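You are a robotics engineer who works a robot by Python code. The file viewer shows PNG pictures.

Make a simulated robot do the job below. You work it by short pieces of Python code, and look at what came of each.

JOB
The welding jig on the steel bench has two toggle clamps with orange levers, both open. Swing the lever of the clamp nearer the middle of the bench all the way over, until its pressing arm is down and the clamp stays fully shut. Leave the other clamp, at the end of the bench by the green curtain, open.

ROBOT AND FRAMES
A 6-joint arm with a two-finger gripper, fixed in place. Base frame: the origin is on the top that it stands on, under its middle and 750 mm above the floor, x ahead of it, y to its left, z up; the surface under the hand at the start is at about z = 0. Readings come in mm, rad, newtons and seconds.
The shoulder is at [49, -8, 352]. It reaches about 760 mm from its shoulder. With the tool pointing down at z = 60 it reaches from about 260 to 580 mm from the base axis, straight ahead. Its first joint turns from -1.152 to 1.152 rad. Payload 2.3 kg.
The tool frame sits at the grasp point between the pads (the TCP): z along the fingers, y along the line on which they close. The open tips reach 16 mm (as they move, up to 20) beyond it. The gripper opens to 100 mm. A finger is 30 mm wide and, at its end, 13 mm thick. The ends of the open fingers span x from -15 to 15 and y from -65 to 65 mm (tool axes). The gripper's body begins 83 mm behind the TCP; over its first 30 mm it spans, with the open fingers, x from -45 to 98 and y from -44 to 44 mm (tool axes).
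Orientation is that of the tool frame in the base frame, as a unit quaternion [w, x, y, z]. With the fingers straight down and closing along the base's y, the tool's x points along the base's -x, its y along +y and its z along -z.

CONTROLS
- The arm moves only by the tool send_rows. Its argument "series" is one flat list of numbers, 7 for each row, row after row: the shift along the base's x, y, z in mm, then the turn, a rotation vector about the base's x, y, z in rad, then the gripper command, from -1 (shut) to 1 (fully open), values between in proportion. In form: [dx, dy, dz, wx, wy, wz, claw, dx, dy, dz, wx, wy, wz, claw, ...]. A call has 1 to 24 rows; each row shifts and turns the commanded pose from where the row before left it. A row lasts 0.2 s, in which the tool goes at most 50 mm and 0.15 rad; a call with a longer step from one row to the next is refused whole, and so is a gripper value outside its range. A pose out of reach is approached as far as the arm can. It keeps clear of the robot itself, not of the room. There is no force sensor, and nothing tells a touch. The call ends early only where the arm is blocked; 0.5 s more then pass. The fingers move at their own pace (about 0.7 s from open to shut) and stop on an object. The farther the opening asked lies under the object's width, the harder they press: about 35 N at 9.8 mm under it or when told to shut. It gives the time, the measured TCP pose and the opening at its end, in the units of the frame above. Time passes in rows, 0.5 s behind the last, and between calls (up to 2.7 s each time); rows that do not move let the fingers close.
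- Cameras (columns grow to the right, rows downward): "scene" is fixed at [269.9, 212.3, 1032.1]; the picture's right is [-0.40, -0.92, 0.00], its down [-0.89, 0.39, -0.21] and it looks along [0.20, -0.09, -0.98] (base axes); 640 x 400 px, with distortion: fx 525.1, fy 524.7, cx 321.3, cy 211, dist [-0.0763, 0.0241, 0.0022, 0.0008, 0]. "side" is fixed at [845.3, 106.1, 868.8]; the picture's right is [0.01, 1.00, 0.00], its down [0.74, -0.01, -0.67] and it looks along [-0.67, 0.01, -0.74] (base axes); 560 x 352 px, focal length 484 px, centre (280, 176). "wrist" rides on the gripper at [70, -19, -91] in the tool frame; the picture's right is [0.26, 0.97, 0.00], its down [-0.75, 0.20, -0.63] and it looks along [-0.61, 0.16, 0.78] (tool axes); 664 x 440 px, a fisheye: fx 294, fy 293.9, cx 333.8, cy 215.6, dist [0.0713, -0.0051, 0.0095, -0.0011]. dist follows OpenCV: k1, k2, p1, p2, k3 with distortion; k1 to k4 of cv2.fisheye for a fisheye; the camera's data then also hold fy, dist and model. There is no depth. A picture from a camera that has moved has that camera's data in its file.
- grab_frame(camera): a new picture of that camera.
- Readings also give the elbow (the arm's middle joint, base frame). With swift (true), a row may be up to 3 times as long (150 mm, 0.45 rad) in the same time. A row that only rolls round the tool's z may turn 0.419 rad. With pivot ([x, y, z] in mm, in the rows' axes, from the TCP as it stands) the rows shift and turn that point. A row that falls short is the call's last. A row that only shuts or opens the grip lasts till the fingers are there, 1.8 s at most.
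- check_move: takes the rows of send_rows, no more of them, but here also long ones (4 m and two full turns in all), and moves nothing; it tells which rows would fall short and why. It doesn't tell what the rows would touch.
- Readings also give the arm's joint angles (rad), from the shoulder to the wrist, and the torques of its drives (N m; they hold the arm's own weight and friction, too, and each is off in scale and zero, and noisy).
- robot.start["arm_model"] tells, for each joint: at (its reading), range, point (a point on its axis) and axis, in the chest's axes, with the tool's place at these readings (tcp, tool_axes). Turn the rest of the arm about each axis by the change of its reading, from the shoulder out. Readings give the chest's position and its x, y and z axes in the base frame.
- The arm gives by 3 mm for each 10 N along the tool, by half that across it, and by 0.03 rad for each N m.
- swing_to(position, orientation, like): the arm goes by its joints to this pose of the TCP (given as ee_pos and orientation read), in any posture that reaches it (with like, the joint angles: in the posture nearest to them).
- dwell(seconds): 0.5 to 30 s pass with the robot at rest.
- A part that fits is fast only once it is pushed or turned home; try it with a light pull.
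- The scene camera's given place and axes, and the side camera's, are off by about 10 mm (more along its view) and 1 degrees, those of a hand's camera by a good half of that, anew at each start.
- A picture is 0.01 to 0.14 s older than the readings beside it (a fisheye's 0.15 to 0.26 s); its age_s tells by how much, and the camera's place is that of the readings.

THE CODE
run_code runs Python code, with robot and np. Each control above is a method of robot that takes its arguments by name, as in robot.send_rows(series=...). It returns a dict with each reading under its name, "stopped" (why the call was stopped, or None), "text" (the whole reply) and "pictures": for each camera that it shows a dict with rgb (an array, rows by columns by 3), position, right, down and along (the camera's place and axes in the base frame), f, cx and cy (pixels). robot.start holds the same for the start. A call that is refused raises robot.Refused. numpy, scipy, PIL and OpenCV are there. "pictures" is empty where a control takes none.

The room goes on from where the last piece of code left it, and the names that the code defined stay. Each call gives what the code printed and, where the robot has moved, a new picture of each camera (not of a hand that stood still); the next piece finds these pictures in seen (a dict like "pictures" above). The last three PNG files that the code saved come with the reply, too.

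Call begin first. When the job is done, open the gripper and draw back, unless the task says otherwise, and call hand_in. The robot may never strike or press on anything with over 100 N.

Request:
begin()

```text
The code runs in /workdir/runs/start0.
time_s: 0.0
ee_pos: [327.4, -53.2, 503.5]
orientation: [0.0, 0.001, 1.0, 0.0]
width: 100.0
joint angles: [0.161, 0.073, 0.0, 1.314, 0.0, 1.756, -0.161]
joint torques: [-0.05, -4.51, 0.13, -3.19, -0.03, 0.04, -0.02]
elbow: [96.3, -16.4, 647.4]
chest position: [-0.0, -0.2, 351.8]
chest axes: [[1.0, 0.0004, 0.0], [-0.0004, 1.0, 0.0], [0.0, 0.0, 1.0]]
at 0 s; pictures: scene, wrist, side
```

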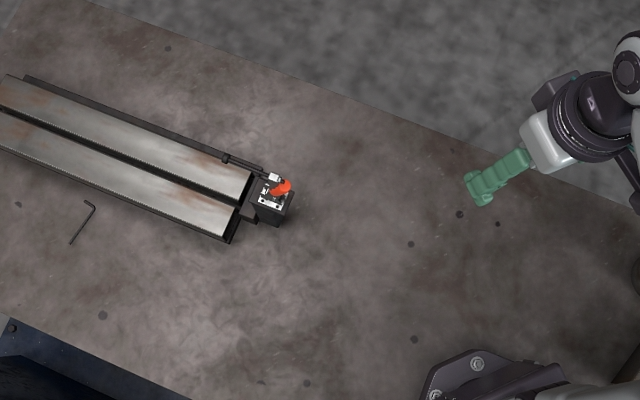

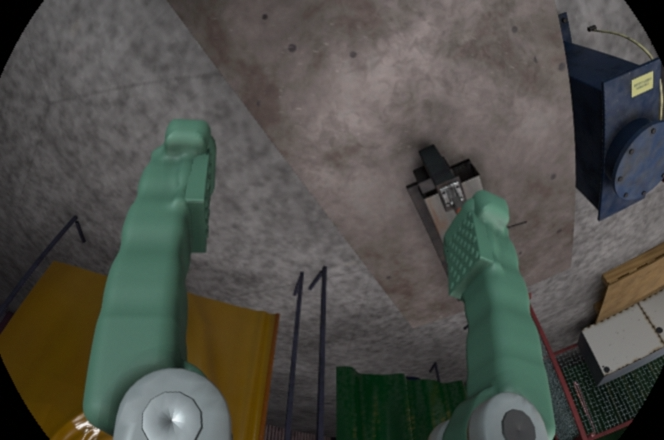

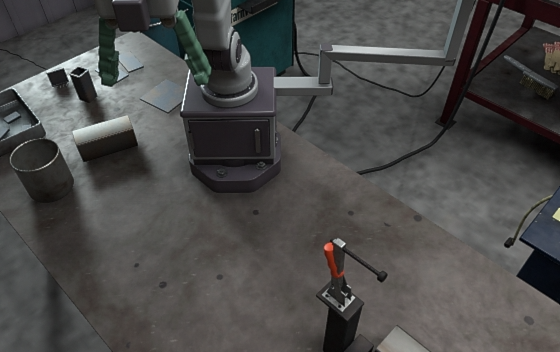

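```python
import numpy as np, cv2
from PIL import Image
s=robot.start
for k,v in s.items():
    if k!='pictures' and k!='text': print(k,v)
for c,p in s['pictures'].items():
    print(c,{k:v for k,v in p.items() if k!='rgb'})
def crop(p,x0,y0,x1,y1,sc,name):
    im=Image.fromarray(p['rgb'][y0:y1,x0:x1]).resize(((x1-x0)*sc,(y1-y0)*sc),Image.BICUBIC); im.save(name)
crop(s['pictures']['scene'],210,140,330,260,7,'a.png')
crop(s['pictures']['side'],290,220,430,352,7,'b.png')
```

```text
stopped None
time_s 0.0
ee_pos [327.4, -53.2, 503.5]
orientation [0.0, 0.001, 1.0, 0.0]
width 100.0
joint angles [0.161, 0.073, 0.0, 1.314, 0.0, 1.756, -0.161]
joint torques [-0.05, -4.51, 0.13, -3.19, -0.03, 0.04, -0.02]
elbow [96.3, -16.4, 647.4]
chest position [-0.0, -0.2, 351.8]
chest axes [[1.0, 0.0004, 0.0], [-0.0004, 1.0, 0.0], [0.0, 0.0, 1.0]]
arm_model {'at': [0.16092, 0.07278, 0.0, 1.31353, -0.00017, 1.75493, -0.16109], 'range': [[-1.11701, 1.11701], [-1.46608, 2.05949], [0.0, 0.0], [0.03491, 2.56563], [-2.86234, 2.86234], [-2.00713, 2.00713], [-3.00197, 3.00197]], 'point': [[0.0, 0.0, -112.0], [49.4, -8.0, 0.0], [55.8, -9.0, 88.9], [96.3, -15.6, 294.3], [167.1, -27.1, 334.2], [327.4, -53.1, 364.5], [327.4, -53.1, 301.5]], 'axis': [[0.0, 0.0, -1.0], [0.1602, 0.9871, 0.0], [0.0, 0.0, 0.0], [0.1602, 0.9871, 0.0], [0.9703, -0.1574, 0.1835], [0.1602, 0.9871, -0.0002], [0.0003, -0.0002, -1.0]], 'slides': [False, False, False, False, False, False, False], 'tcp': [327.5, -53.2, 151.5], 'tool_axes': [[-1.0, -0.0002, -0.0003], [-0.0002, 1.0, -0.0002], [0.0003, -0.0002, -1.0]]}
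scene {'position': array([ 269.9,  212.3, 1032.1]), 'right': array([-0.4015, -0.9158,  0.    ]), 'down': array([-0.8945,  0.3922, -0.2147]), 'along': array([ 0.1966, -0.0862, -0.9767]), 'f': 525.1, 'cx': 321.3, 'cy': 211.0, 'fy': 524.7, 'dist': array([-0.0763,  0.0241,  0.0022,  0.0008,  0.    ]), 'model': 'radial', 'age_s': 0.128}
wrist {'position': array([256.4, -71.5, 595.4]), 'right': array([-0.2597,  0.9657, -0.    ]), 'down': array([0.7506, 0.2018, 0.6292]), 'along': array([ 0.6075,  0.1634, -0.7773]), 'f': 294.0, 'cx': 333.8, 'cy': 215.6, 'fy': 293.9, 'dist': array([ 0.0713, -0.0051,  0.0095, -0.0011]), 'model': 'fisheye', 'age_s': 0.176}
side {'position': array([845.3, 106.1, 868.8]), 'right': array([0.0145, 0.9999, 0.    ]), 'down': array([ 0.7385, -0.0107, -0.6742]), 'along': array([-0.6741,  0.0098, -0.7386]), 'f': 483.6, 'cx': 280.0, 'cy': 176.0, 'age_s': 0.114}
at 0 s; pictures: a.png, b.png
```

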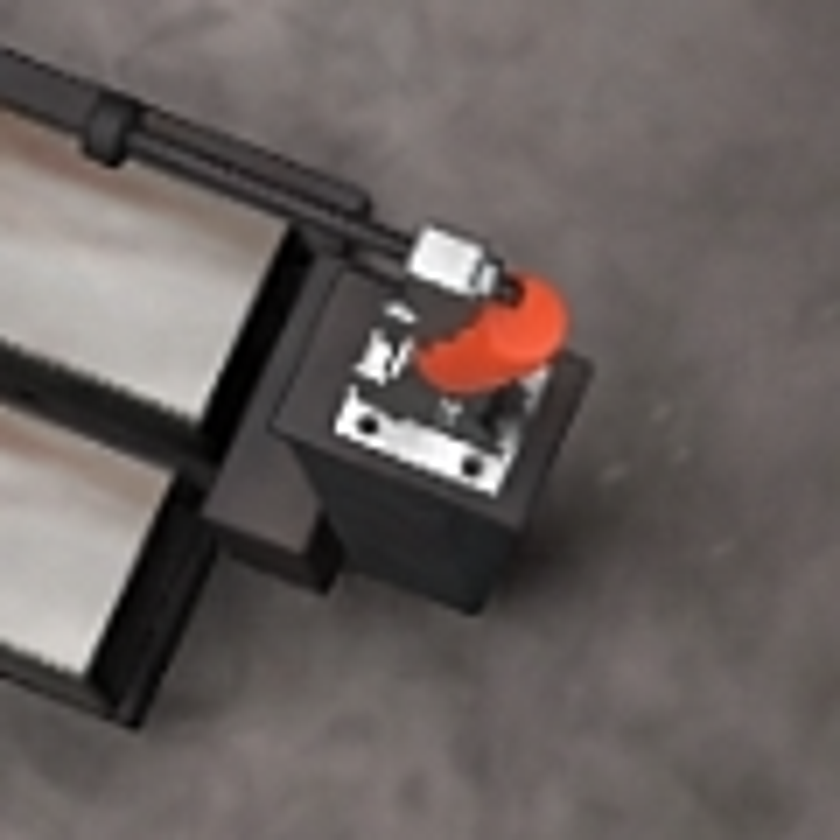

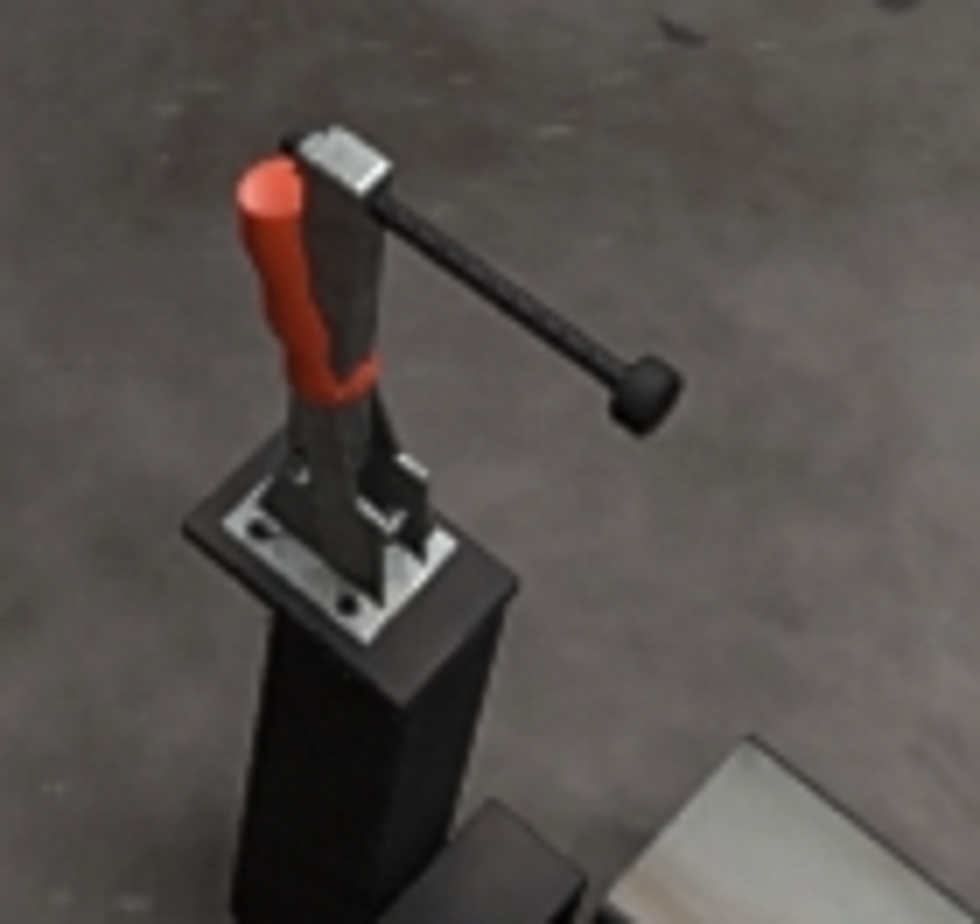

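```python
from scipy.spatial.transform import Rotation as Rot
def K(p): return np.array([[p['f'],0,p['cx']],[0,p.get('fy',p['f']),p['cy']],[0,0,1.]])
def Rc(p): return np.array([p['right'],p['down'],p['along']],float)
def ray(p,u,v):
    pt=np.array([[[u,v]]],float)
    m=p.get('model')
    if m=='fisheye': n=cv2.fisheye.undistortPoints(pt,K(p),np.array(p['dist'],float))[0,0]
    elif m=='radial': n=cv2.undistortPoints(pt,K(p),np.array(p['dist'],float))[0,0]
    else: n=np.array([(u-p['cx'])/p['f'],(v-p['cy'])/p['f']])
    d=Rc(p).T@np.array([n[0],n[1],1]); return np.array(p['position'],float),d/np.linalg.norm(d)
def proj(p,X):
    X=np.atleast_2d(np.array(X,float)); c=(X-p['position'])@Rc(p).T
    m=p.get('model')
    if m=='fisheye':
        r=np.hypot(c[:,0],c[:,1]); th=np.arctan2(r,c[:,2]); k=p['dist']
        td=th*(1+k[0]*th**2+k[1]*th**4+k[2]*th**6+k[3]*th**8)
        return np.stack([p['cx']+p['f']*td*c[:,0]/r,p['cy']+p['fy']*td*c[:,1]/r],1)
    d=np.array(p['dist'],float) if m=='radial' else np.zeros(5)
    return cv2.projectPoints(c,np.zeros(3),np.zeros(3),K(p),d)[0][:,0]
def tri(obs):
    A=np.zeros((3,3));b=np.zeros(3);rs=[]
    for p,u,v in obs:
        o,d=ray(p,u,v);M=np.eye(3)-np.outer(d,d);A+=M;b+=M@o;rs.append((o,M))
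    X=np.linalg.solve(A,b); return X.round(1),[round(float(np.linalg.norm(M@(X-o))),1) for o,M in rs]
def onz(p,u,v,z):
    o,d=ray(p,u,v); return (o+d*(z-o[2])/d[2]).round(1)
P0=s['pictures']
def sc(u,v): return (P0['scene'],210+(u+.5)/7-.5,140+(v+.5)/7-.5)
def sd(u,v): return (P0['side'],290+(u+.5)/7-.5,220+(v+.5)/7-.5)
print('lever top',tri([sc(522,318),sd(272,186)]))
print('arm top',tri([sc(450,260),sd(348,158)]))
print('pad',tri([sc(108,128),sd(648,395)]))
print('plate corner near-left',tri([sc(272,428),sd(518,583)]))
print('plate corner ',tri([sc(597,365),sd(183,527)]))
print('plate corner ',tri([sc(335,265),sd(402,708)]))
print('beam corner', tri([sc(172,470),sd(750,737)]))
```

```text
lever top (array([470. , 180. , 313.3]), [2.0, 2.0])
arm top (array([480.1, 190.6, 337.5]), [0.8, 0.8])
pad (array([532.2, 240.8, 337.9]), [2.4, 2.4])
plate corner near-left (array([499.1, 238.6, 205. ]), [2.2, 2.2])
plate corner  (array([483.6, 165.7, 203.3]), [0.0, 0.0])
plate corner  (array([528.7, 210.3, 208. ]), [2.3, 2.3])
beam corner (array([513.8, 279.1, 165.8]), [11.2, 11.2])
at 0 s; pictures: none, as the robot has not moved
```

```python
def q2R(q): return Rot.from_quat([q[1],q[2],q[3],q[0]])
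def R2q(R): x=R.as_quat(); return [x[3],x[0],x[1],x[2]]
Rdown=Rot.from_matrix(np.array([[-1,0,0],[0,1,0],[0,0,-1.]]))
def Rz(d): return Rot.from_euler('z',d,degrees=True)
state={'p':np.array(s['ee_pos'],float),'R':q2R(s['orientation']),'g':1.0}
def upd(r):
    state['p']=np.array(r['ee_pos'],float); state['R']=q2R(r['orientation']); state['r']=r
    print('pos',r['ee_pos'],'q',r['orientation'],'w',r['width'],'stopped',r['stopped']); print(' j',r['joint angles'],'tq',r['joint torques'])
def rows_to(p,R,g,step=35,rs=0.11,p0=None,R0=None):
    p0=state['p'] if p0 is None else p0; R0=state['R'] if R0 is None else R0
    d=np.array(p,float)-p0; w=(R*R0.inv()).as_rotvec()
    n=int(max(1,np.ceil(np.linalg.norm(d)/step),np.ceil(np.linalg.norm(w)/rs)))
    return [list(d/n)+list(w/n)+[g] for i in range(n)]
def flat(rows): return [float(x) for r in rows for x in r]
def send(rows):
    for i in range(0,len(rows),24):
        r=robot.send_rows(series=flat(rows[i:i+24])); upd(r)
        if r['stopped']: print(r['text']); break
    state['g']=rows[-1][6]
    return r
def move(p,R=None,g=None,**k):
    return send(rows_to(p,state['R'] if R is None else R,state['g'] if g is None else g,**k))
def check(p,R,**k):
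    r=robot.check_move(series=flat(rows_to(p,R,state['g'],**k)[:24])); print(r['text'])
check([440,140,470],Rz(35)*Rdown)
r=move([440,140,470],Rz(35)*Rdown)
```

```text
every row is in reach
pos [438.9, 140.6, 470.7] q [-0.003, -0.304, 0.953, -0.002] w 100.0 stopped None
 j [-0.311, 0.606, 0.0, 0.641, -0.003, 1.902, -0.305] tq [0.41, -8.34, 0.02, -2.95, 0.07, -0.02, 0.02]
at 2 s; pictures: scene, wrist, side
```

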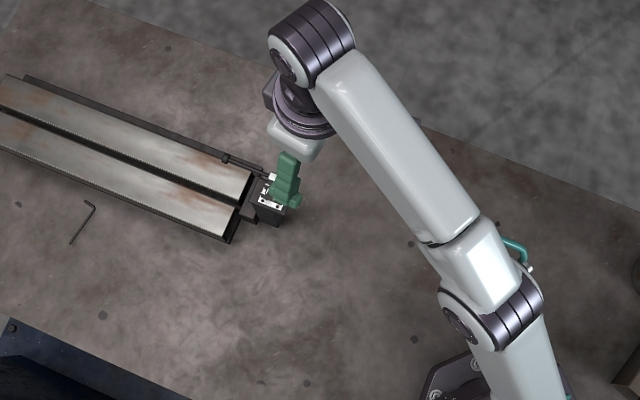

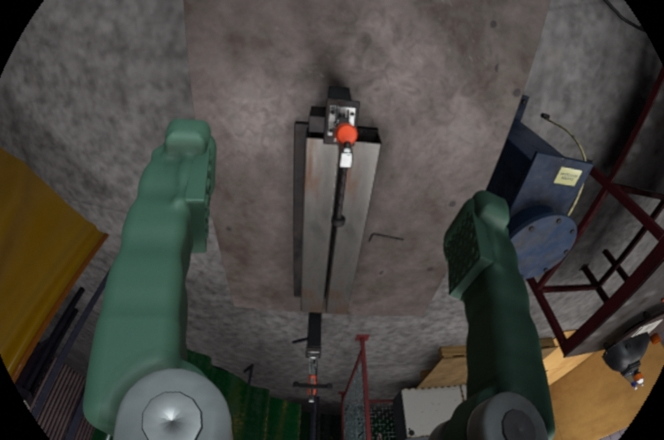

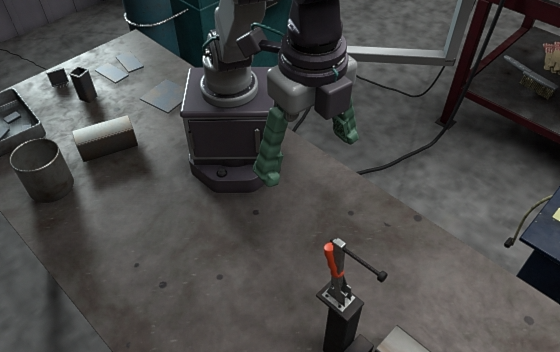

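```python
views=[seen['wrist']]
crop(seen['wrist'],300,70,400,240,6,'a.png')
check([380,280,450],Rz(-46)*Rdown)
r=move([380,280,450],Rz(-46)*Rdown)
views.append(r['pictures']['wrist'])
r=move([380,280,300])
views.append(r['pictures']['wrist'])
```

```text
every row is in reach
pos [382.5, 278.9, 449.3] q [0.004, 0.393, 0.919, 0.0] w 100.0 stopped None
 j [-0.635, 0.613, 0.0, 0.724, -0.009, 1.801, 1.442] tq [0.28, -8.07, 0.25, -3.06, 0.12, -0.06, -0.04]
Traceback (most recent call last):
  File "code4", line 6, in <module>
    views.append(r['pictures']['wrist'])
                 ~~~~~~~~~~~~~^^^^^^^^^
KeyError: 'wrist'
at 5 s; pictures: scene, wrist, side, a.png
```

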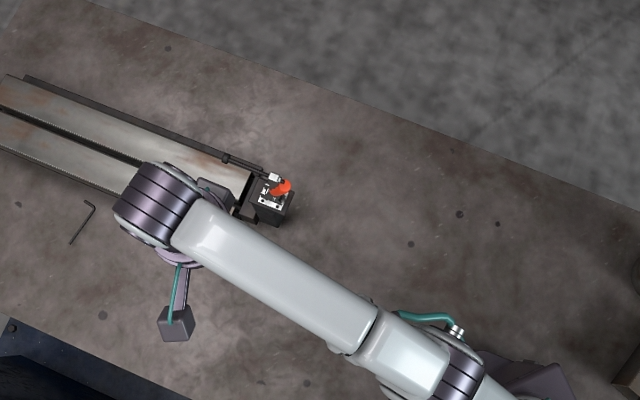

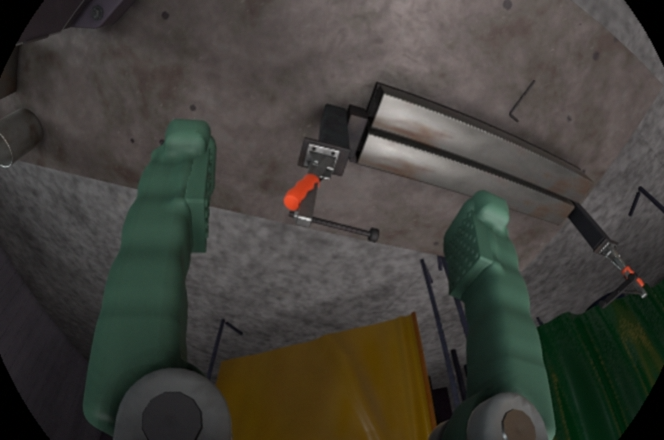

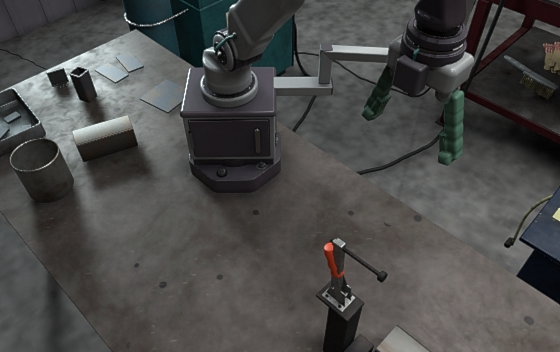

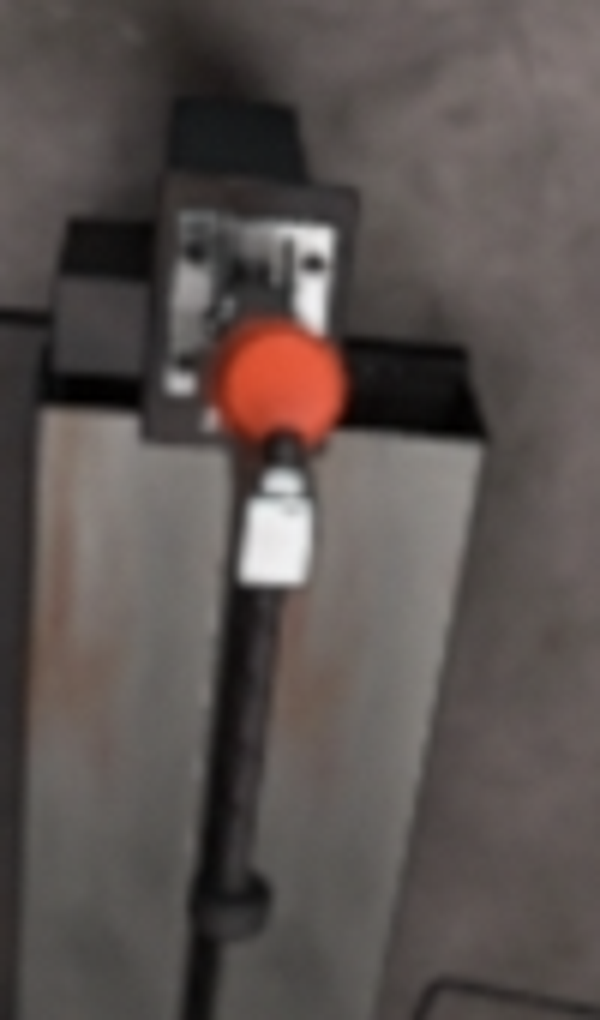

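```python
views.append(seen['wrist'])
print(r.keys(), r['pictures'].keys())
def grab(c='wrist'): return robot.grab_frame(camera=c)['pictures'][c]
r=move([400,270,260])
views.append(grab())
def crop_r(p,x0,y0,x1,y1,sc,name):
    Image.fromarray(p['rgb'][y0:y1,x0:x1]).resize(((x1-x0)*sc,(y1-y0)*sc),Image.BICUBIC).rotate(180).save(name)
print(proj(views[-1],[[470,180,313],[490,200,205],[532,240,338]]))
```

```text
dict_keys(['stopped', 'text', 'time_s', 'ee_pos', 'orientation', 'width', 'joint angles', 'joint torques', 'elbow', "joints allow a turn about the tool's z of", 'chest position', 'chest axes', 'pictures']) dict_keys([])
pos [398.7, 270.6, 259.2] q [0.004, 0.391, 0.92, 0.0] w 100.0 stopped None
 j [-0.597, 0.672, 0.0, 1.405, -0.007, 1.059, 1.407] tq [0.05, -9.1, 0.08, -3.23, -0.01, 0.1, 0.02]
[[265.03769769 417.99675452]
 [318.44697637 281.12951515]
 [407.34473206 463.65367815]]
at 7 s; pictures: scene, wrist, side
```

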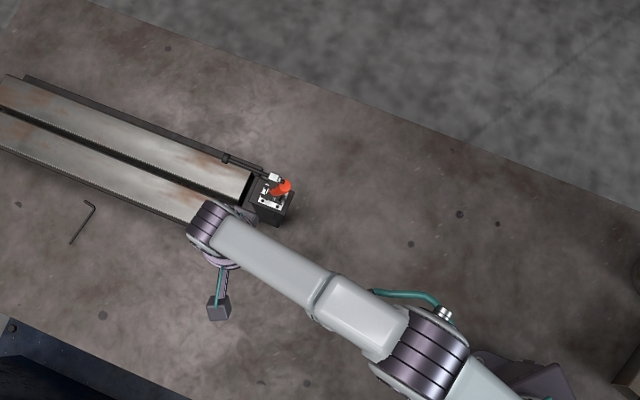

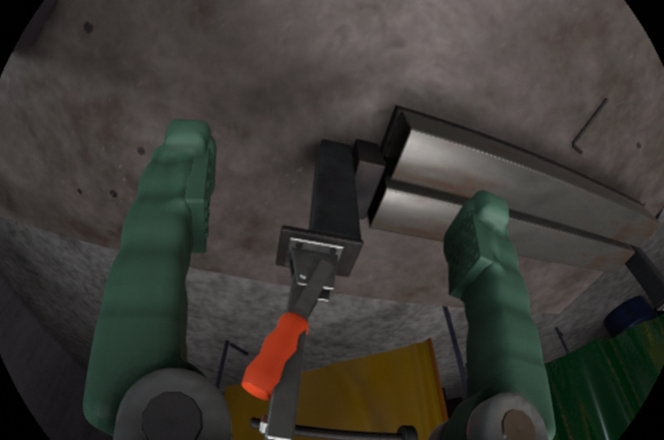

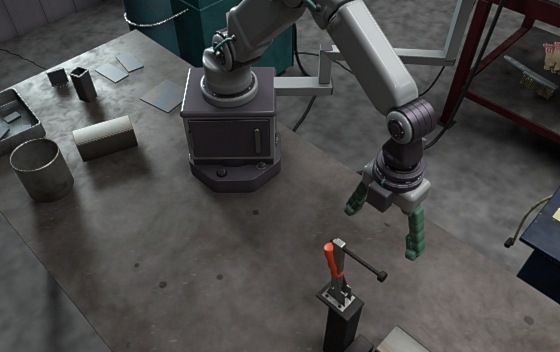

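```python
crop_r(views[-1],220,200,440,440,4,'a.png')
ang=44
def basis(a):
    a=np.radians(a); return np.array([np.cos(a),np.sin(a),0]),np.array([np.sin(a),-np.cos(a),0])
U,N=basis(ang); Z=np.array([0,0,1.])
O=np.array([497.,202,0])
def rect(p,name,O=O,U=U,u0=-120,u1=110,z0=170,z1=360,sc=4,off=0,gain=1.0,grid=True):
    uu,zz=np.meshgrid(np.arange(u0,u1,1/sc),np.arange(z1,z0,-1/sc))
    Nn=np.array([U[1],-U[0],0])
    X=O+off*Nn+uu.reshape(-1,1)*U+zz.reshape(-1,1)*Z
    px=proj(p,X).astype(np.float32)
    im=cv2.remap(p['rgb'],px[:,0].reshape(uu.shape),px[:,1].reshape(uu.shape),cv2.INTER_CUBIC)
    im=(255*np.clip((im/255.)**(1/gain),0,1)).astype(np.uint8).copy()
    if grid:
        for u in range(int(np.ceil(u0/20))*20,u1,20):
            for z in range(int(np.ceil(z0/20))*20,z1,20):
                cv2.circle(im,(int((u-u0)*sc),int((z1-z)*sc)),1,(0,255,255),-1)
            cv2.putText(im,str(u),(int((u-u0)*sc)-8,12),0,0.4,(255,255,0))
        for z in range(int(np.ceil(z0/20))*20,z1,20): cv2.putText(im,str(z),(0,int((z1-z)*sc)+4),0,0.4,(255,255,0))
    if name: Image.fromarray(im).save(name)
    return im
rect(views[-1],'b.png',gain=1.5)
rect(views[-2],'c.png',gain=1.5)
```

```text
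at 7 s; pictures: a.png, b.png, c.png
```

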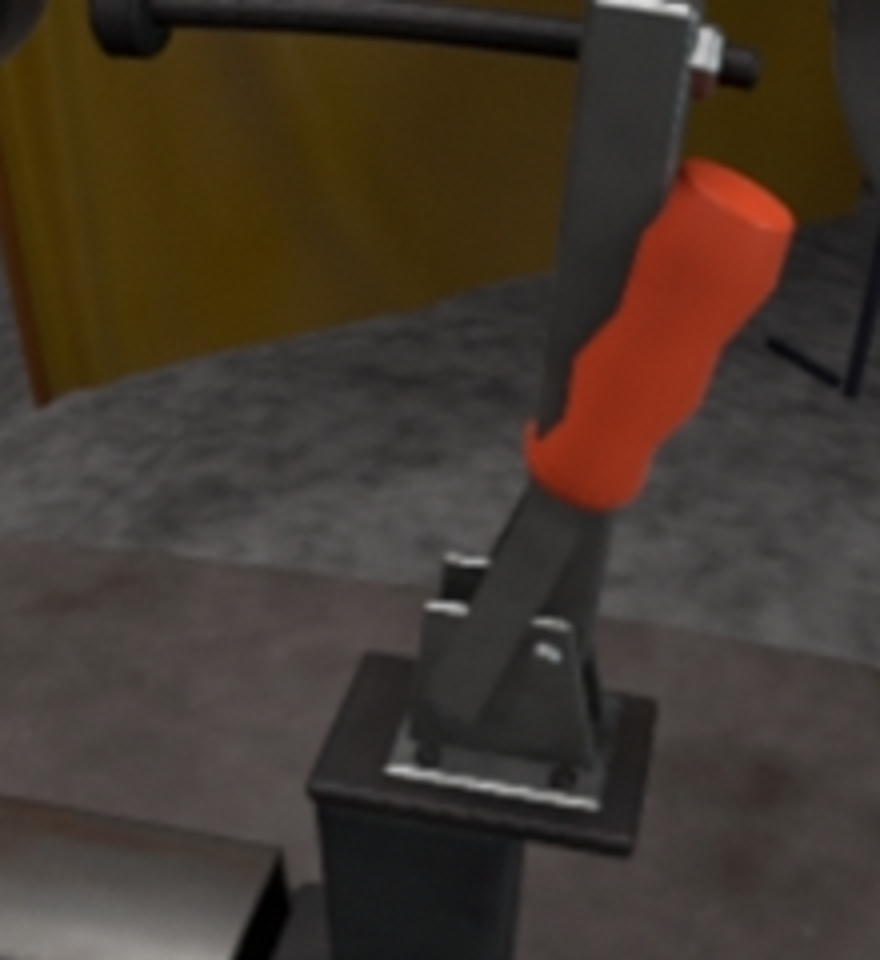

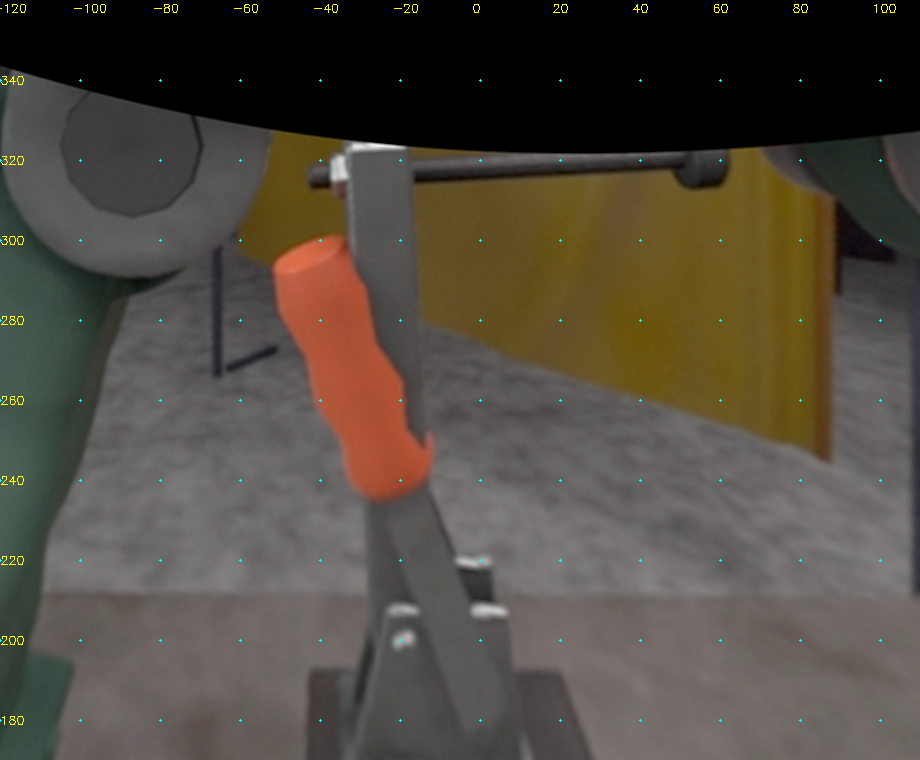

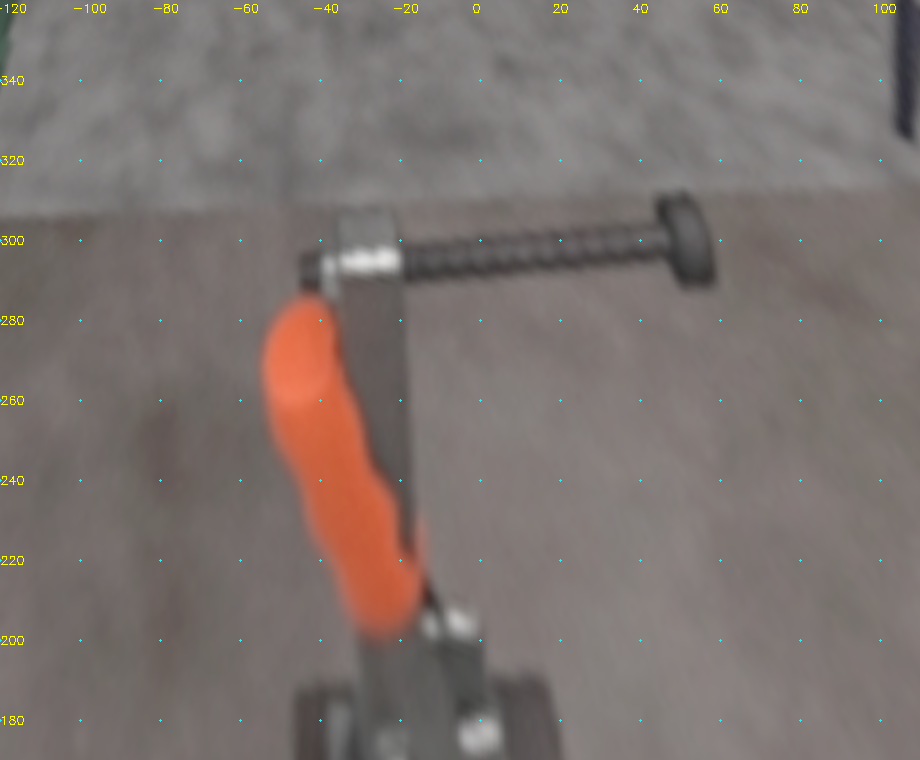

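```python
def Rtilt(yaw,t):  # tilt fingers toward the tool's -x (camera's looking direction)
    return Rz(yaw)*Rdown*Rot.from_euler('y',-t,degrees=True)
print(Rtilt(-46,25).as_matrix().round(2))
check([405,265,225],Rtilt(-46,25))
r=move([405,265,225],Rtilt(-46,25))
views.append(grab())
crop_r(views[-1],220,130,440,400,4,'a.png')
```

```text
[[-0.63  0.72  0.29]
 [ 0.65  0.69 -0.3 ]
 [-0.42  0.   -0.91]]
every row is in reach
pos [404.6, 264.4, 225.6] q [0.2, 0.382, 0.898, -0.086] w 100.0 stopped None
 j [-0.766, 0.747, 0.0, 1.51, -0.543, 0.96, 1.904] tq [0.04, -8.61, 0.11, -3.2, -0.31, 0.25, -0.03]
at 8 s; pictures: scene, wrist, side, a.png
```

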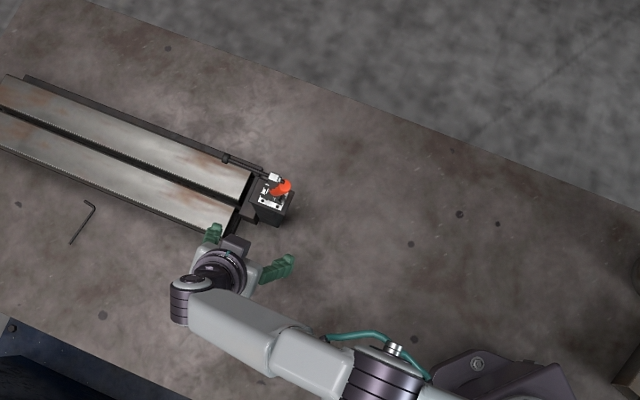

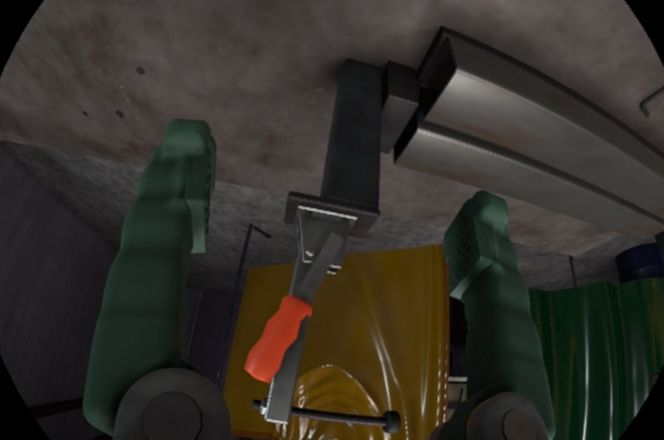

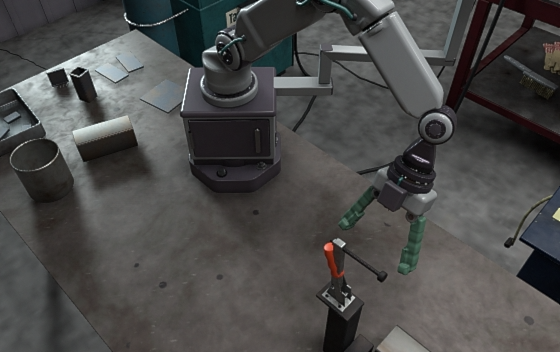

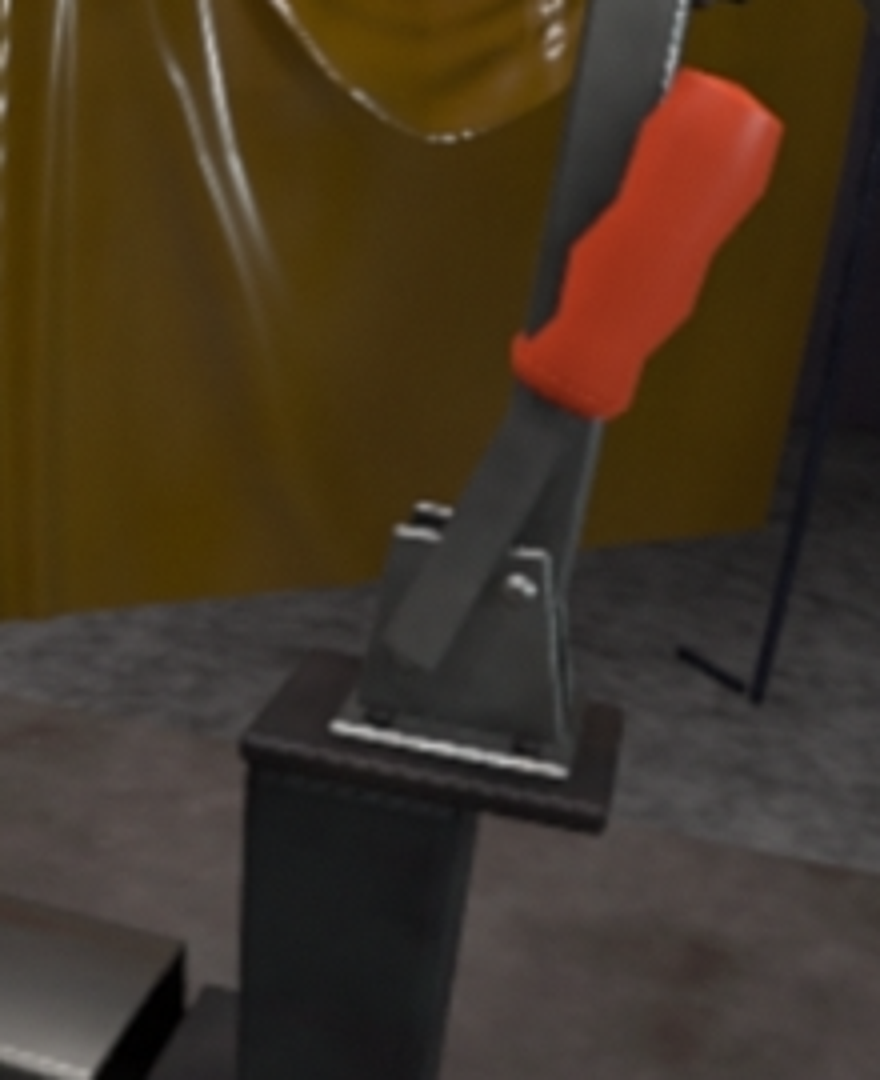

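```python
def zoom(p,x0,y0,x1,y1,sc,name,gain=1.4,pts=None):
    im=cv2.resize(p['rgb'][y0:y1,x0:x1],None,fx=sc,fy=sc,interpolation=cv2.INTER_CUBIC)
    im=(255*(im/255.)**(1/gain)).astype(np.uint8).copy()
    for x in range(int(np.ceil(x0/10))*10,x1,10):
        X=int((x-x0+.5)*sc)
        cv2.putText(im,str(x),(X-12,12),0,0.4,(255,255,0))
        for y in range(int(np.ceil(y0/10))*10,y1,10):
            cv2.circle(im,(X,int((y-y0+.5)*sc)),1,(0,255,255),-1)
    for y in range(int(np.ceil(y0/10))*10,y1,10): cv2.putText(im,str(y),(0,int((y-y0+.5)*sc)+4),0,0.4,(255,255,0))
    if pts is not None:
        for q in proj(p,pts): cv2.circle(im,(int((q[0]-x0+.5)*sc),int((q[1]-y0+.5)*sc)),4,(0,255,0),1)
    if name: Image.fromarray(im).save(name)
    return im
zoom(views[1],275,125,390,250,8,'a.png')
zoom(views[2],240,215,430,440,5,'b.png')
zoom(views[3],240,180,420,440,5,'c.png')
```

```text
at 8 s; pictures: a.png, b.png, c.png
```

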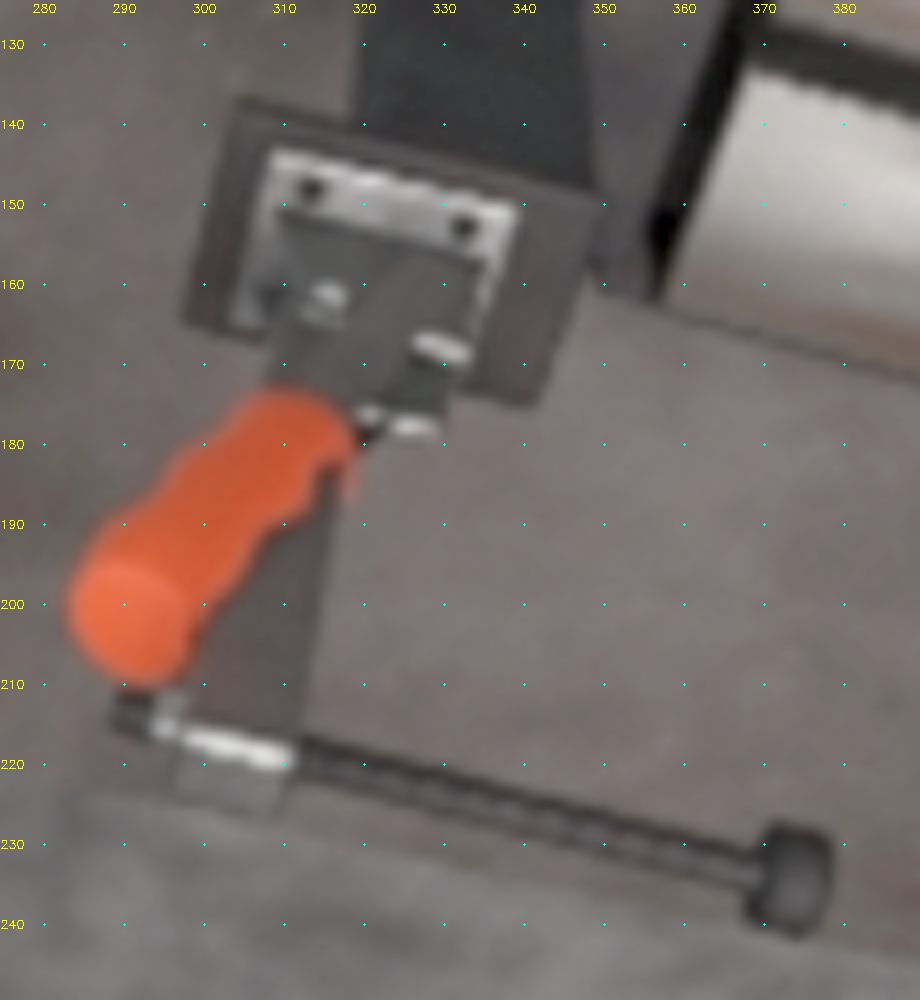

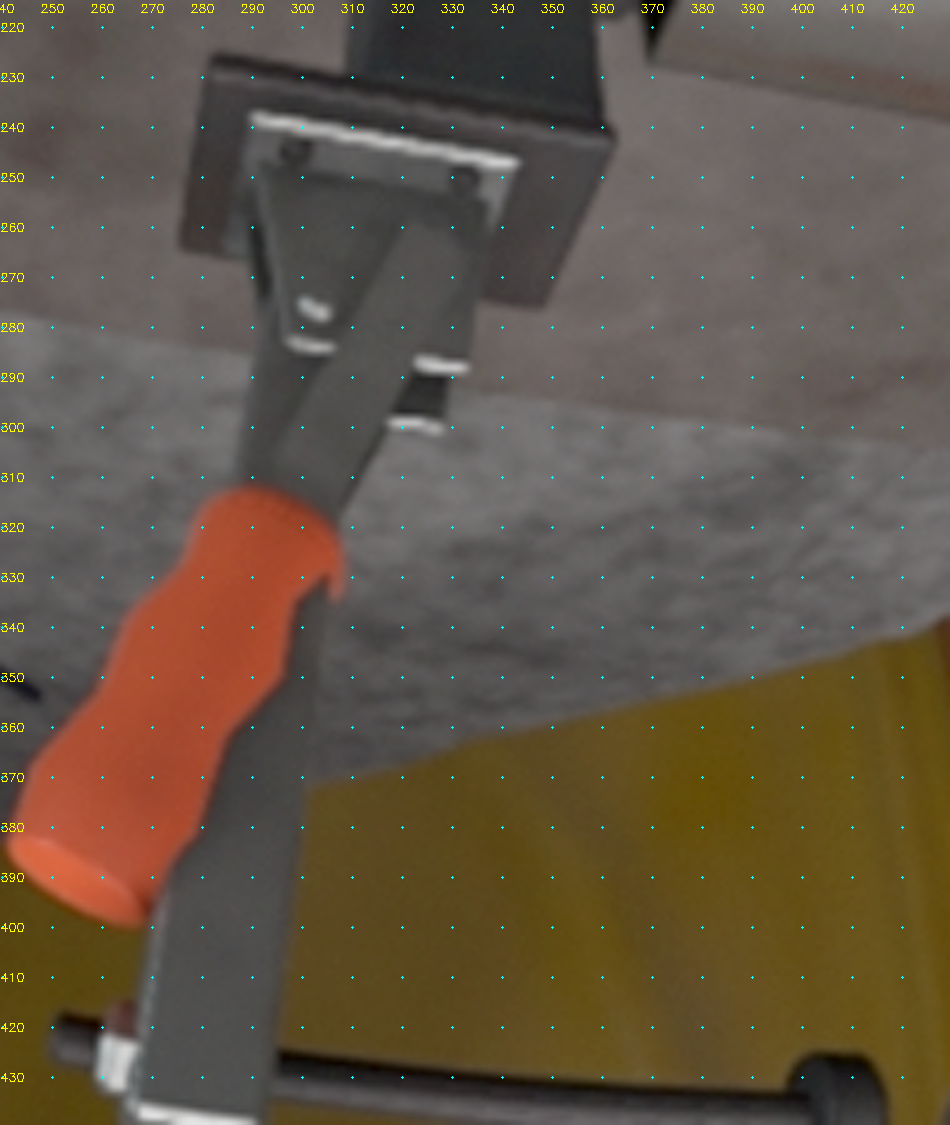

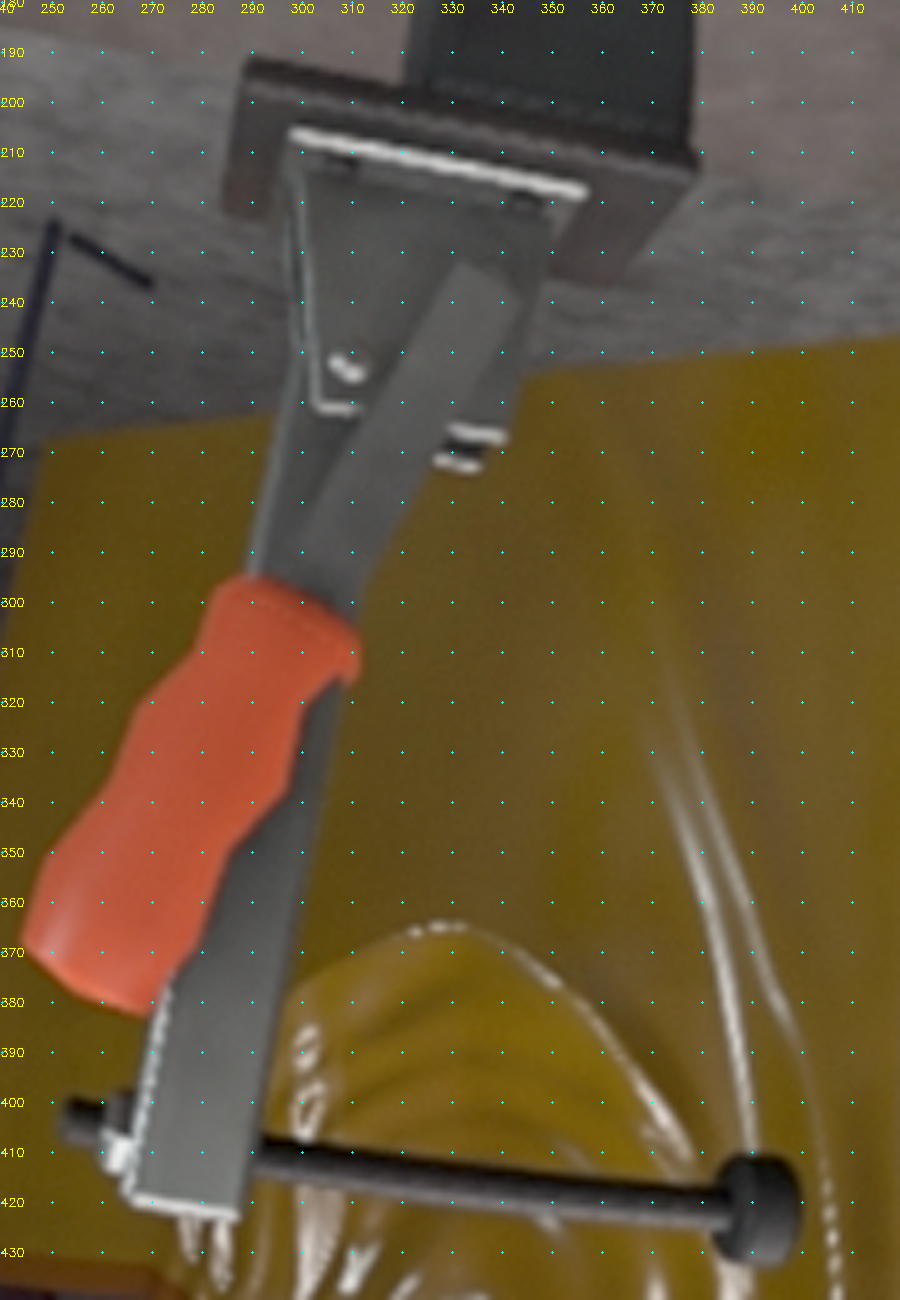

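```python
def v0(u,v): return (views[0],300+(u+.5)/6-.5,70+(v+.5)/6-.5)
V=views
obs={
 'plate rear -n':[v0(358,192),(V[1],304,137.3),(V[2],281.5,228.5),(V[3],288.5,196)],
 'plate front -n':[(V[1],349.5,148.7),(V[2],362.7,242.5),(V[3],379,213.5)],
 'plate rear +n':[v0(168,172),(V[1],297,165),(V[2],275.3,264.3),(V[3],284,222.5)],
 'plate front +n':[v0(142,440),(V[1],341.5,175.5),(V[2],348,276),(V[3],362.5,236.5)],
 'bolt rear -n':[v0(313,262),(V[1],313.3,148),(V[2],298.7,245),(V[3],307.5,212)],
 'bolt front -n':[(V[1],332.5,153),(V[2],332.8,250.3),(V[3],345,220)],
 'pin':[(V[1],315.6,161.3),(V[2],302.5,276.3),(V[3],309,253)],
 'lever top':[v0(283,388),(V[1],290.5,202.5),(V[2],255.5,391),(V[3],257,375)],
 'pad':[v0(233,908),(V[1],373.3,234.6),(V[2],407,436.5),(V[3],391,421.5)],
 'spindle end':[v0(286,440),(V[1],288.7,213.5),(V[2],250,421.5),(V[3],252,403.3)],
}
pt={}
for k,o in obs.items():
    X,e=tri(o); pt[k]=X; print(k,X,e)
for a,b in [('plate rear -n','plate front -n'),('plate rear +n','plate front +n'),('spindle end','pad'),('bolt rear -n','bolt front -n')]:
    d=pt[b]-pt[a]; print(a,b,np.degrees(np.arctan2(d[1],d[0])),np.linalg.norm(d))
```

```text
plate rear -n [439.7 197.4 182. ] [2.3, 3.8, 4.1, 1.7]
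plate front -n [484.2 243.5 183.7] [2.8, 3.7, 2.4]
plate rear +n [468.8 167.1 183.5] [2.3, 3.4, 3.9, 2.4]
plate front +n [515.5 212.4 182.9] [2.2, 2.6, 3.7, 3.0]
bolt rear -n [456.7 201.9 187.4] [1.9, 2.8, 4.2, 1.9]
bolt front -n [475.5 221.7 188.8] [2.5, 3.3, 2.1]
pin [462.  205.  216.9] [2.5, 3.5, 2.2]
lever top [454.5 183.  297.6] [2.3, 3.4, 3.7, 2.2]
pad [517.6 246.  320.5] [1.3, 2.3, 2.8, 3.0]
spindle end [454.5 183.  315.6] [1.7, 3.2, 3.1, 1.8]
plate rear -n plate front -n 46.01174082494392 64.09641175604138
plate rear +n plate front +n 44.12817499478767 65.0641222180089
spindle end pad 44.954563229577865 89.30072788057218
bolt rear -n bolt front -n 46.48401467566207 27.3393489315309
at 8 s; pictures: none, as the robot has not moved
```

```python
r=move([395,275,430],Rtilt(-46,0))
r=move([440,150,440],Rtilt(45,0))
views.append(grab())
check([530,110,420],Rtilt(125,0))
r=move([530,110,420],Rtilt(125,0))
views.append(grab())
check([530,110,270],Rtilt(125,5))
r=move([530,110,270],Rtilt(125,5))
views.append(grab())
```

```text
pos [395.2, 275.2, 430.6] q [-0.003, 0.389, 0.921, 0.004] w 100.0 stopped None
 j [-0.606, 0.627, 0.0, 0.775, 0.007, 1.735, 1.407] tq [0.06, -8.13, 0.15, -3.2, -0.06, 0.02, -0.06]
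pos [441.2, 150.2, 439.8] q [0.003, -0.379, 0.925, 0.001] w 100.0 stopped None
 j [-0.328, 0.555, 0.0, 0.867, 0.002, 1.714, -0.449] tq [-0.16, -7.66, 0.12, -3.15, -0.09, -0.05, 0.04]
would fall short: row 9, 10, 11, 12, 13 (row 9: joint 5 at its end (1 is at the shoulder); short by 6.0 mm and 0.052 rad; no clear posture reaches the last pose from here; it does with the tool turned by [0.297, -0.436, 0.0] rad about the base axes)
pos [497.1, 123.6, 425.2] q [-0.004, 0.75, -0.661, 0.002] w 100.0 stopped None
 j [-0.244, 0.878, 0.0, 0.307, 0.002, 1.948, -1.454] tq [0.02, -9.87, 0.06, -3.1, -0.06, -0.09, 0.04]
every row is in reach
pos [530.1, 112.7, 270.4] q [-0.019, 0.886, -0.461, -0.039] w 100.0 stopped None
 j [-0.176, 0.944, 0.0, 0.826, 0.079, 1.412, -2.019] tq [-0.48, -10.19, -0.01, -3.66, -0.03, -0.02, 0.03]
at 17 s; pictures: scene, wrist, side
```

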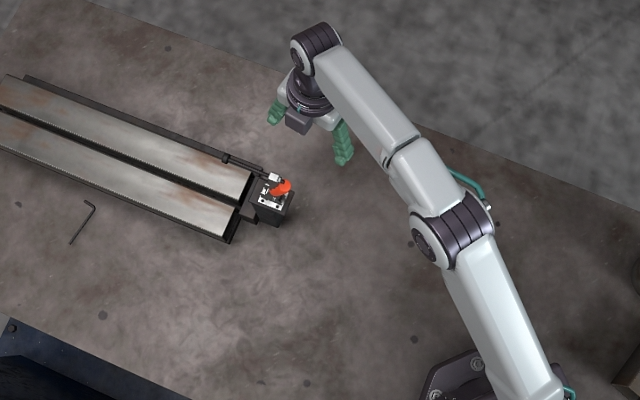

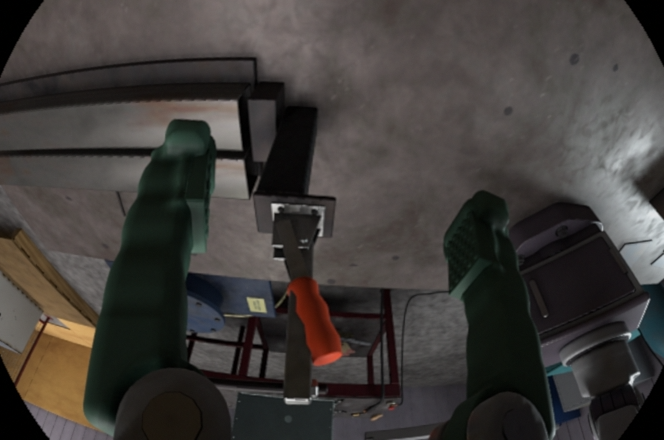

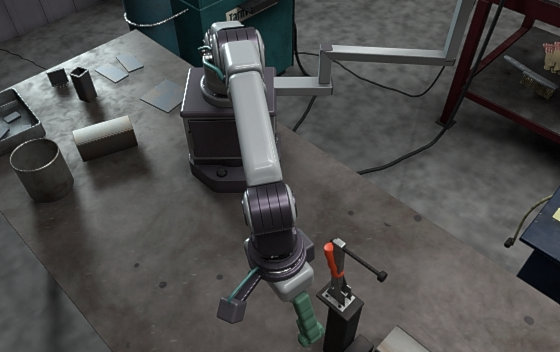

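```python
PT=np.array(list(pt.values()))
for i,n in zip([4,5,6],['a.png','b.png','c.png']):
    q=proj(V[i],PT); x0,y0=np.maximum(q.min(0)-22,0).astype(int); x1,y1=np.minimum(q.max(0)+22,[664,440]).astype(int)
    scl=int(min(1000/(x1-x0),1100/(y1-y0)))
    zoom(V[i],x0,y0,x1,y1,scl,n,pts=PT); print(i,x0,y0,x1,y1,scl)
```

```text
4 286 73 376 253 6
5 240 96 377 253 7
6 152 183 353 415 4
at 17 s; pictures: a.png, b.png, c.png
```

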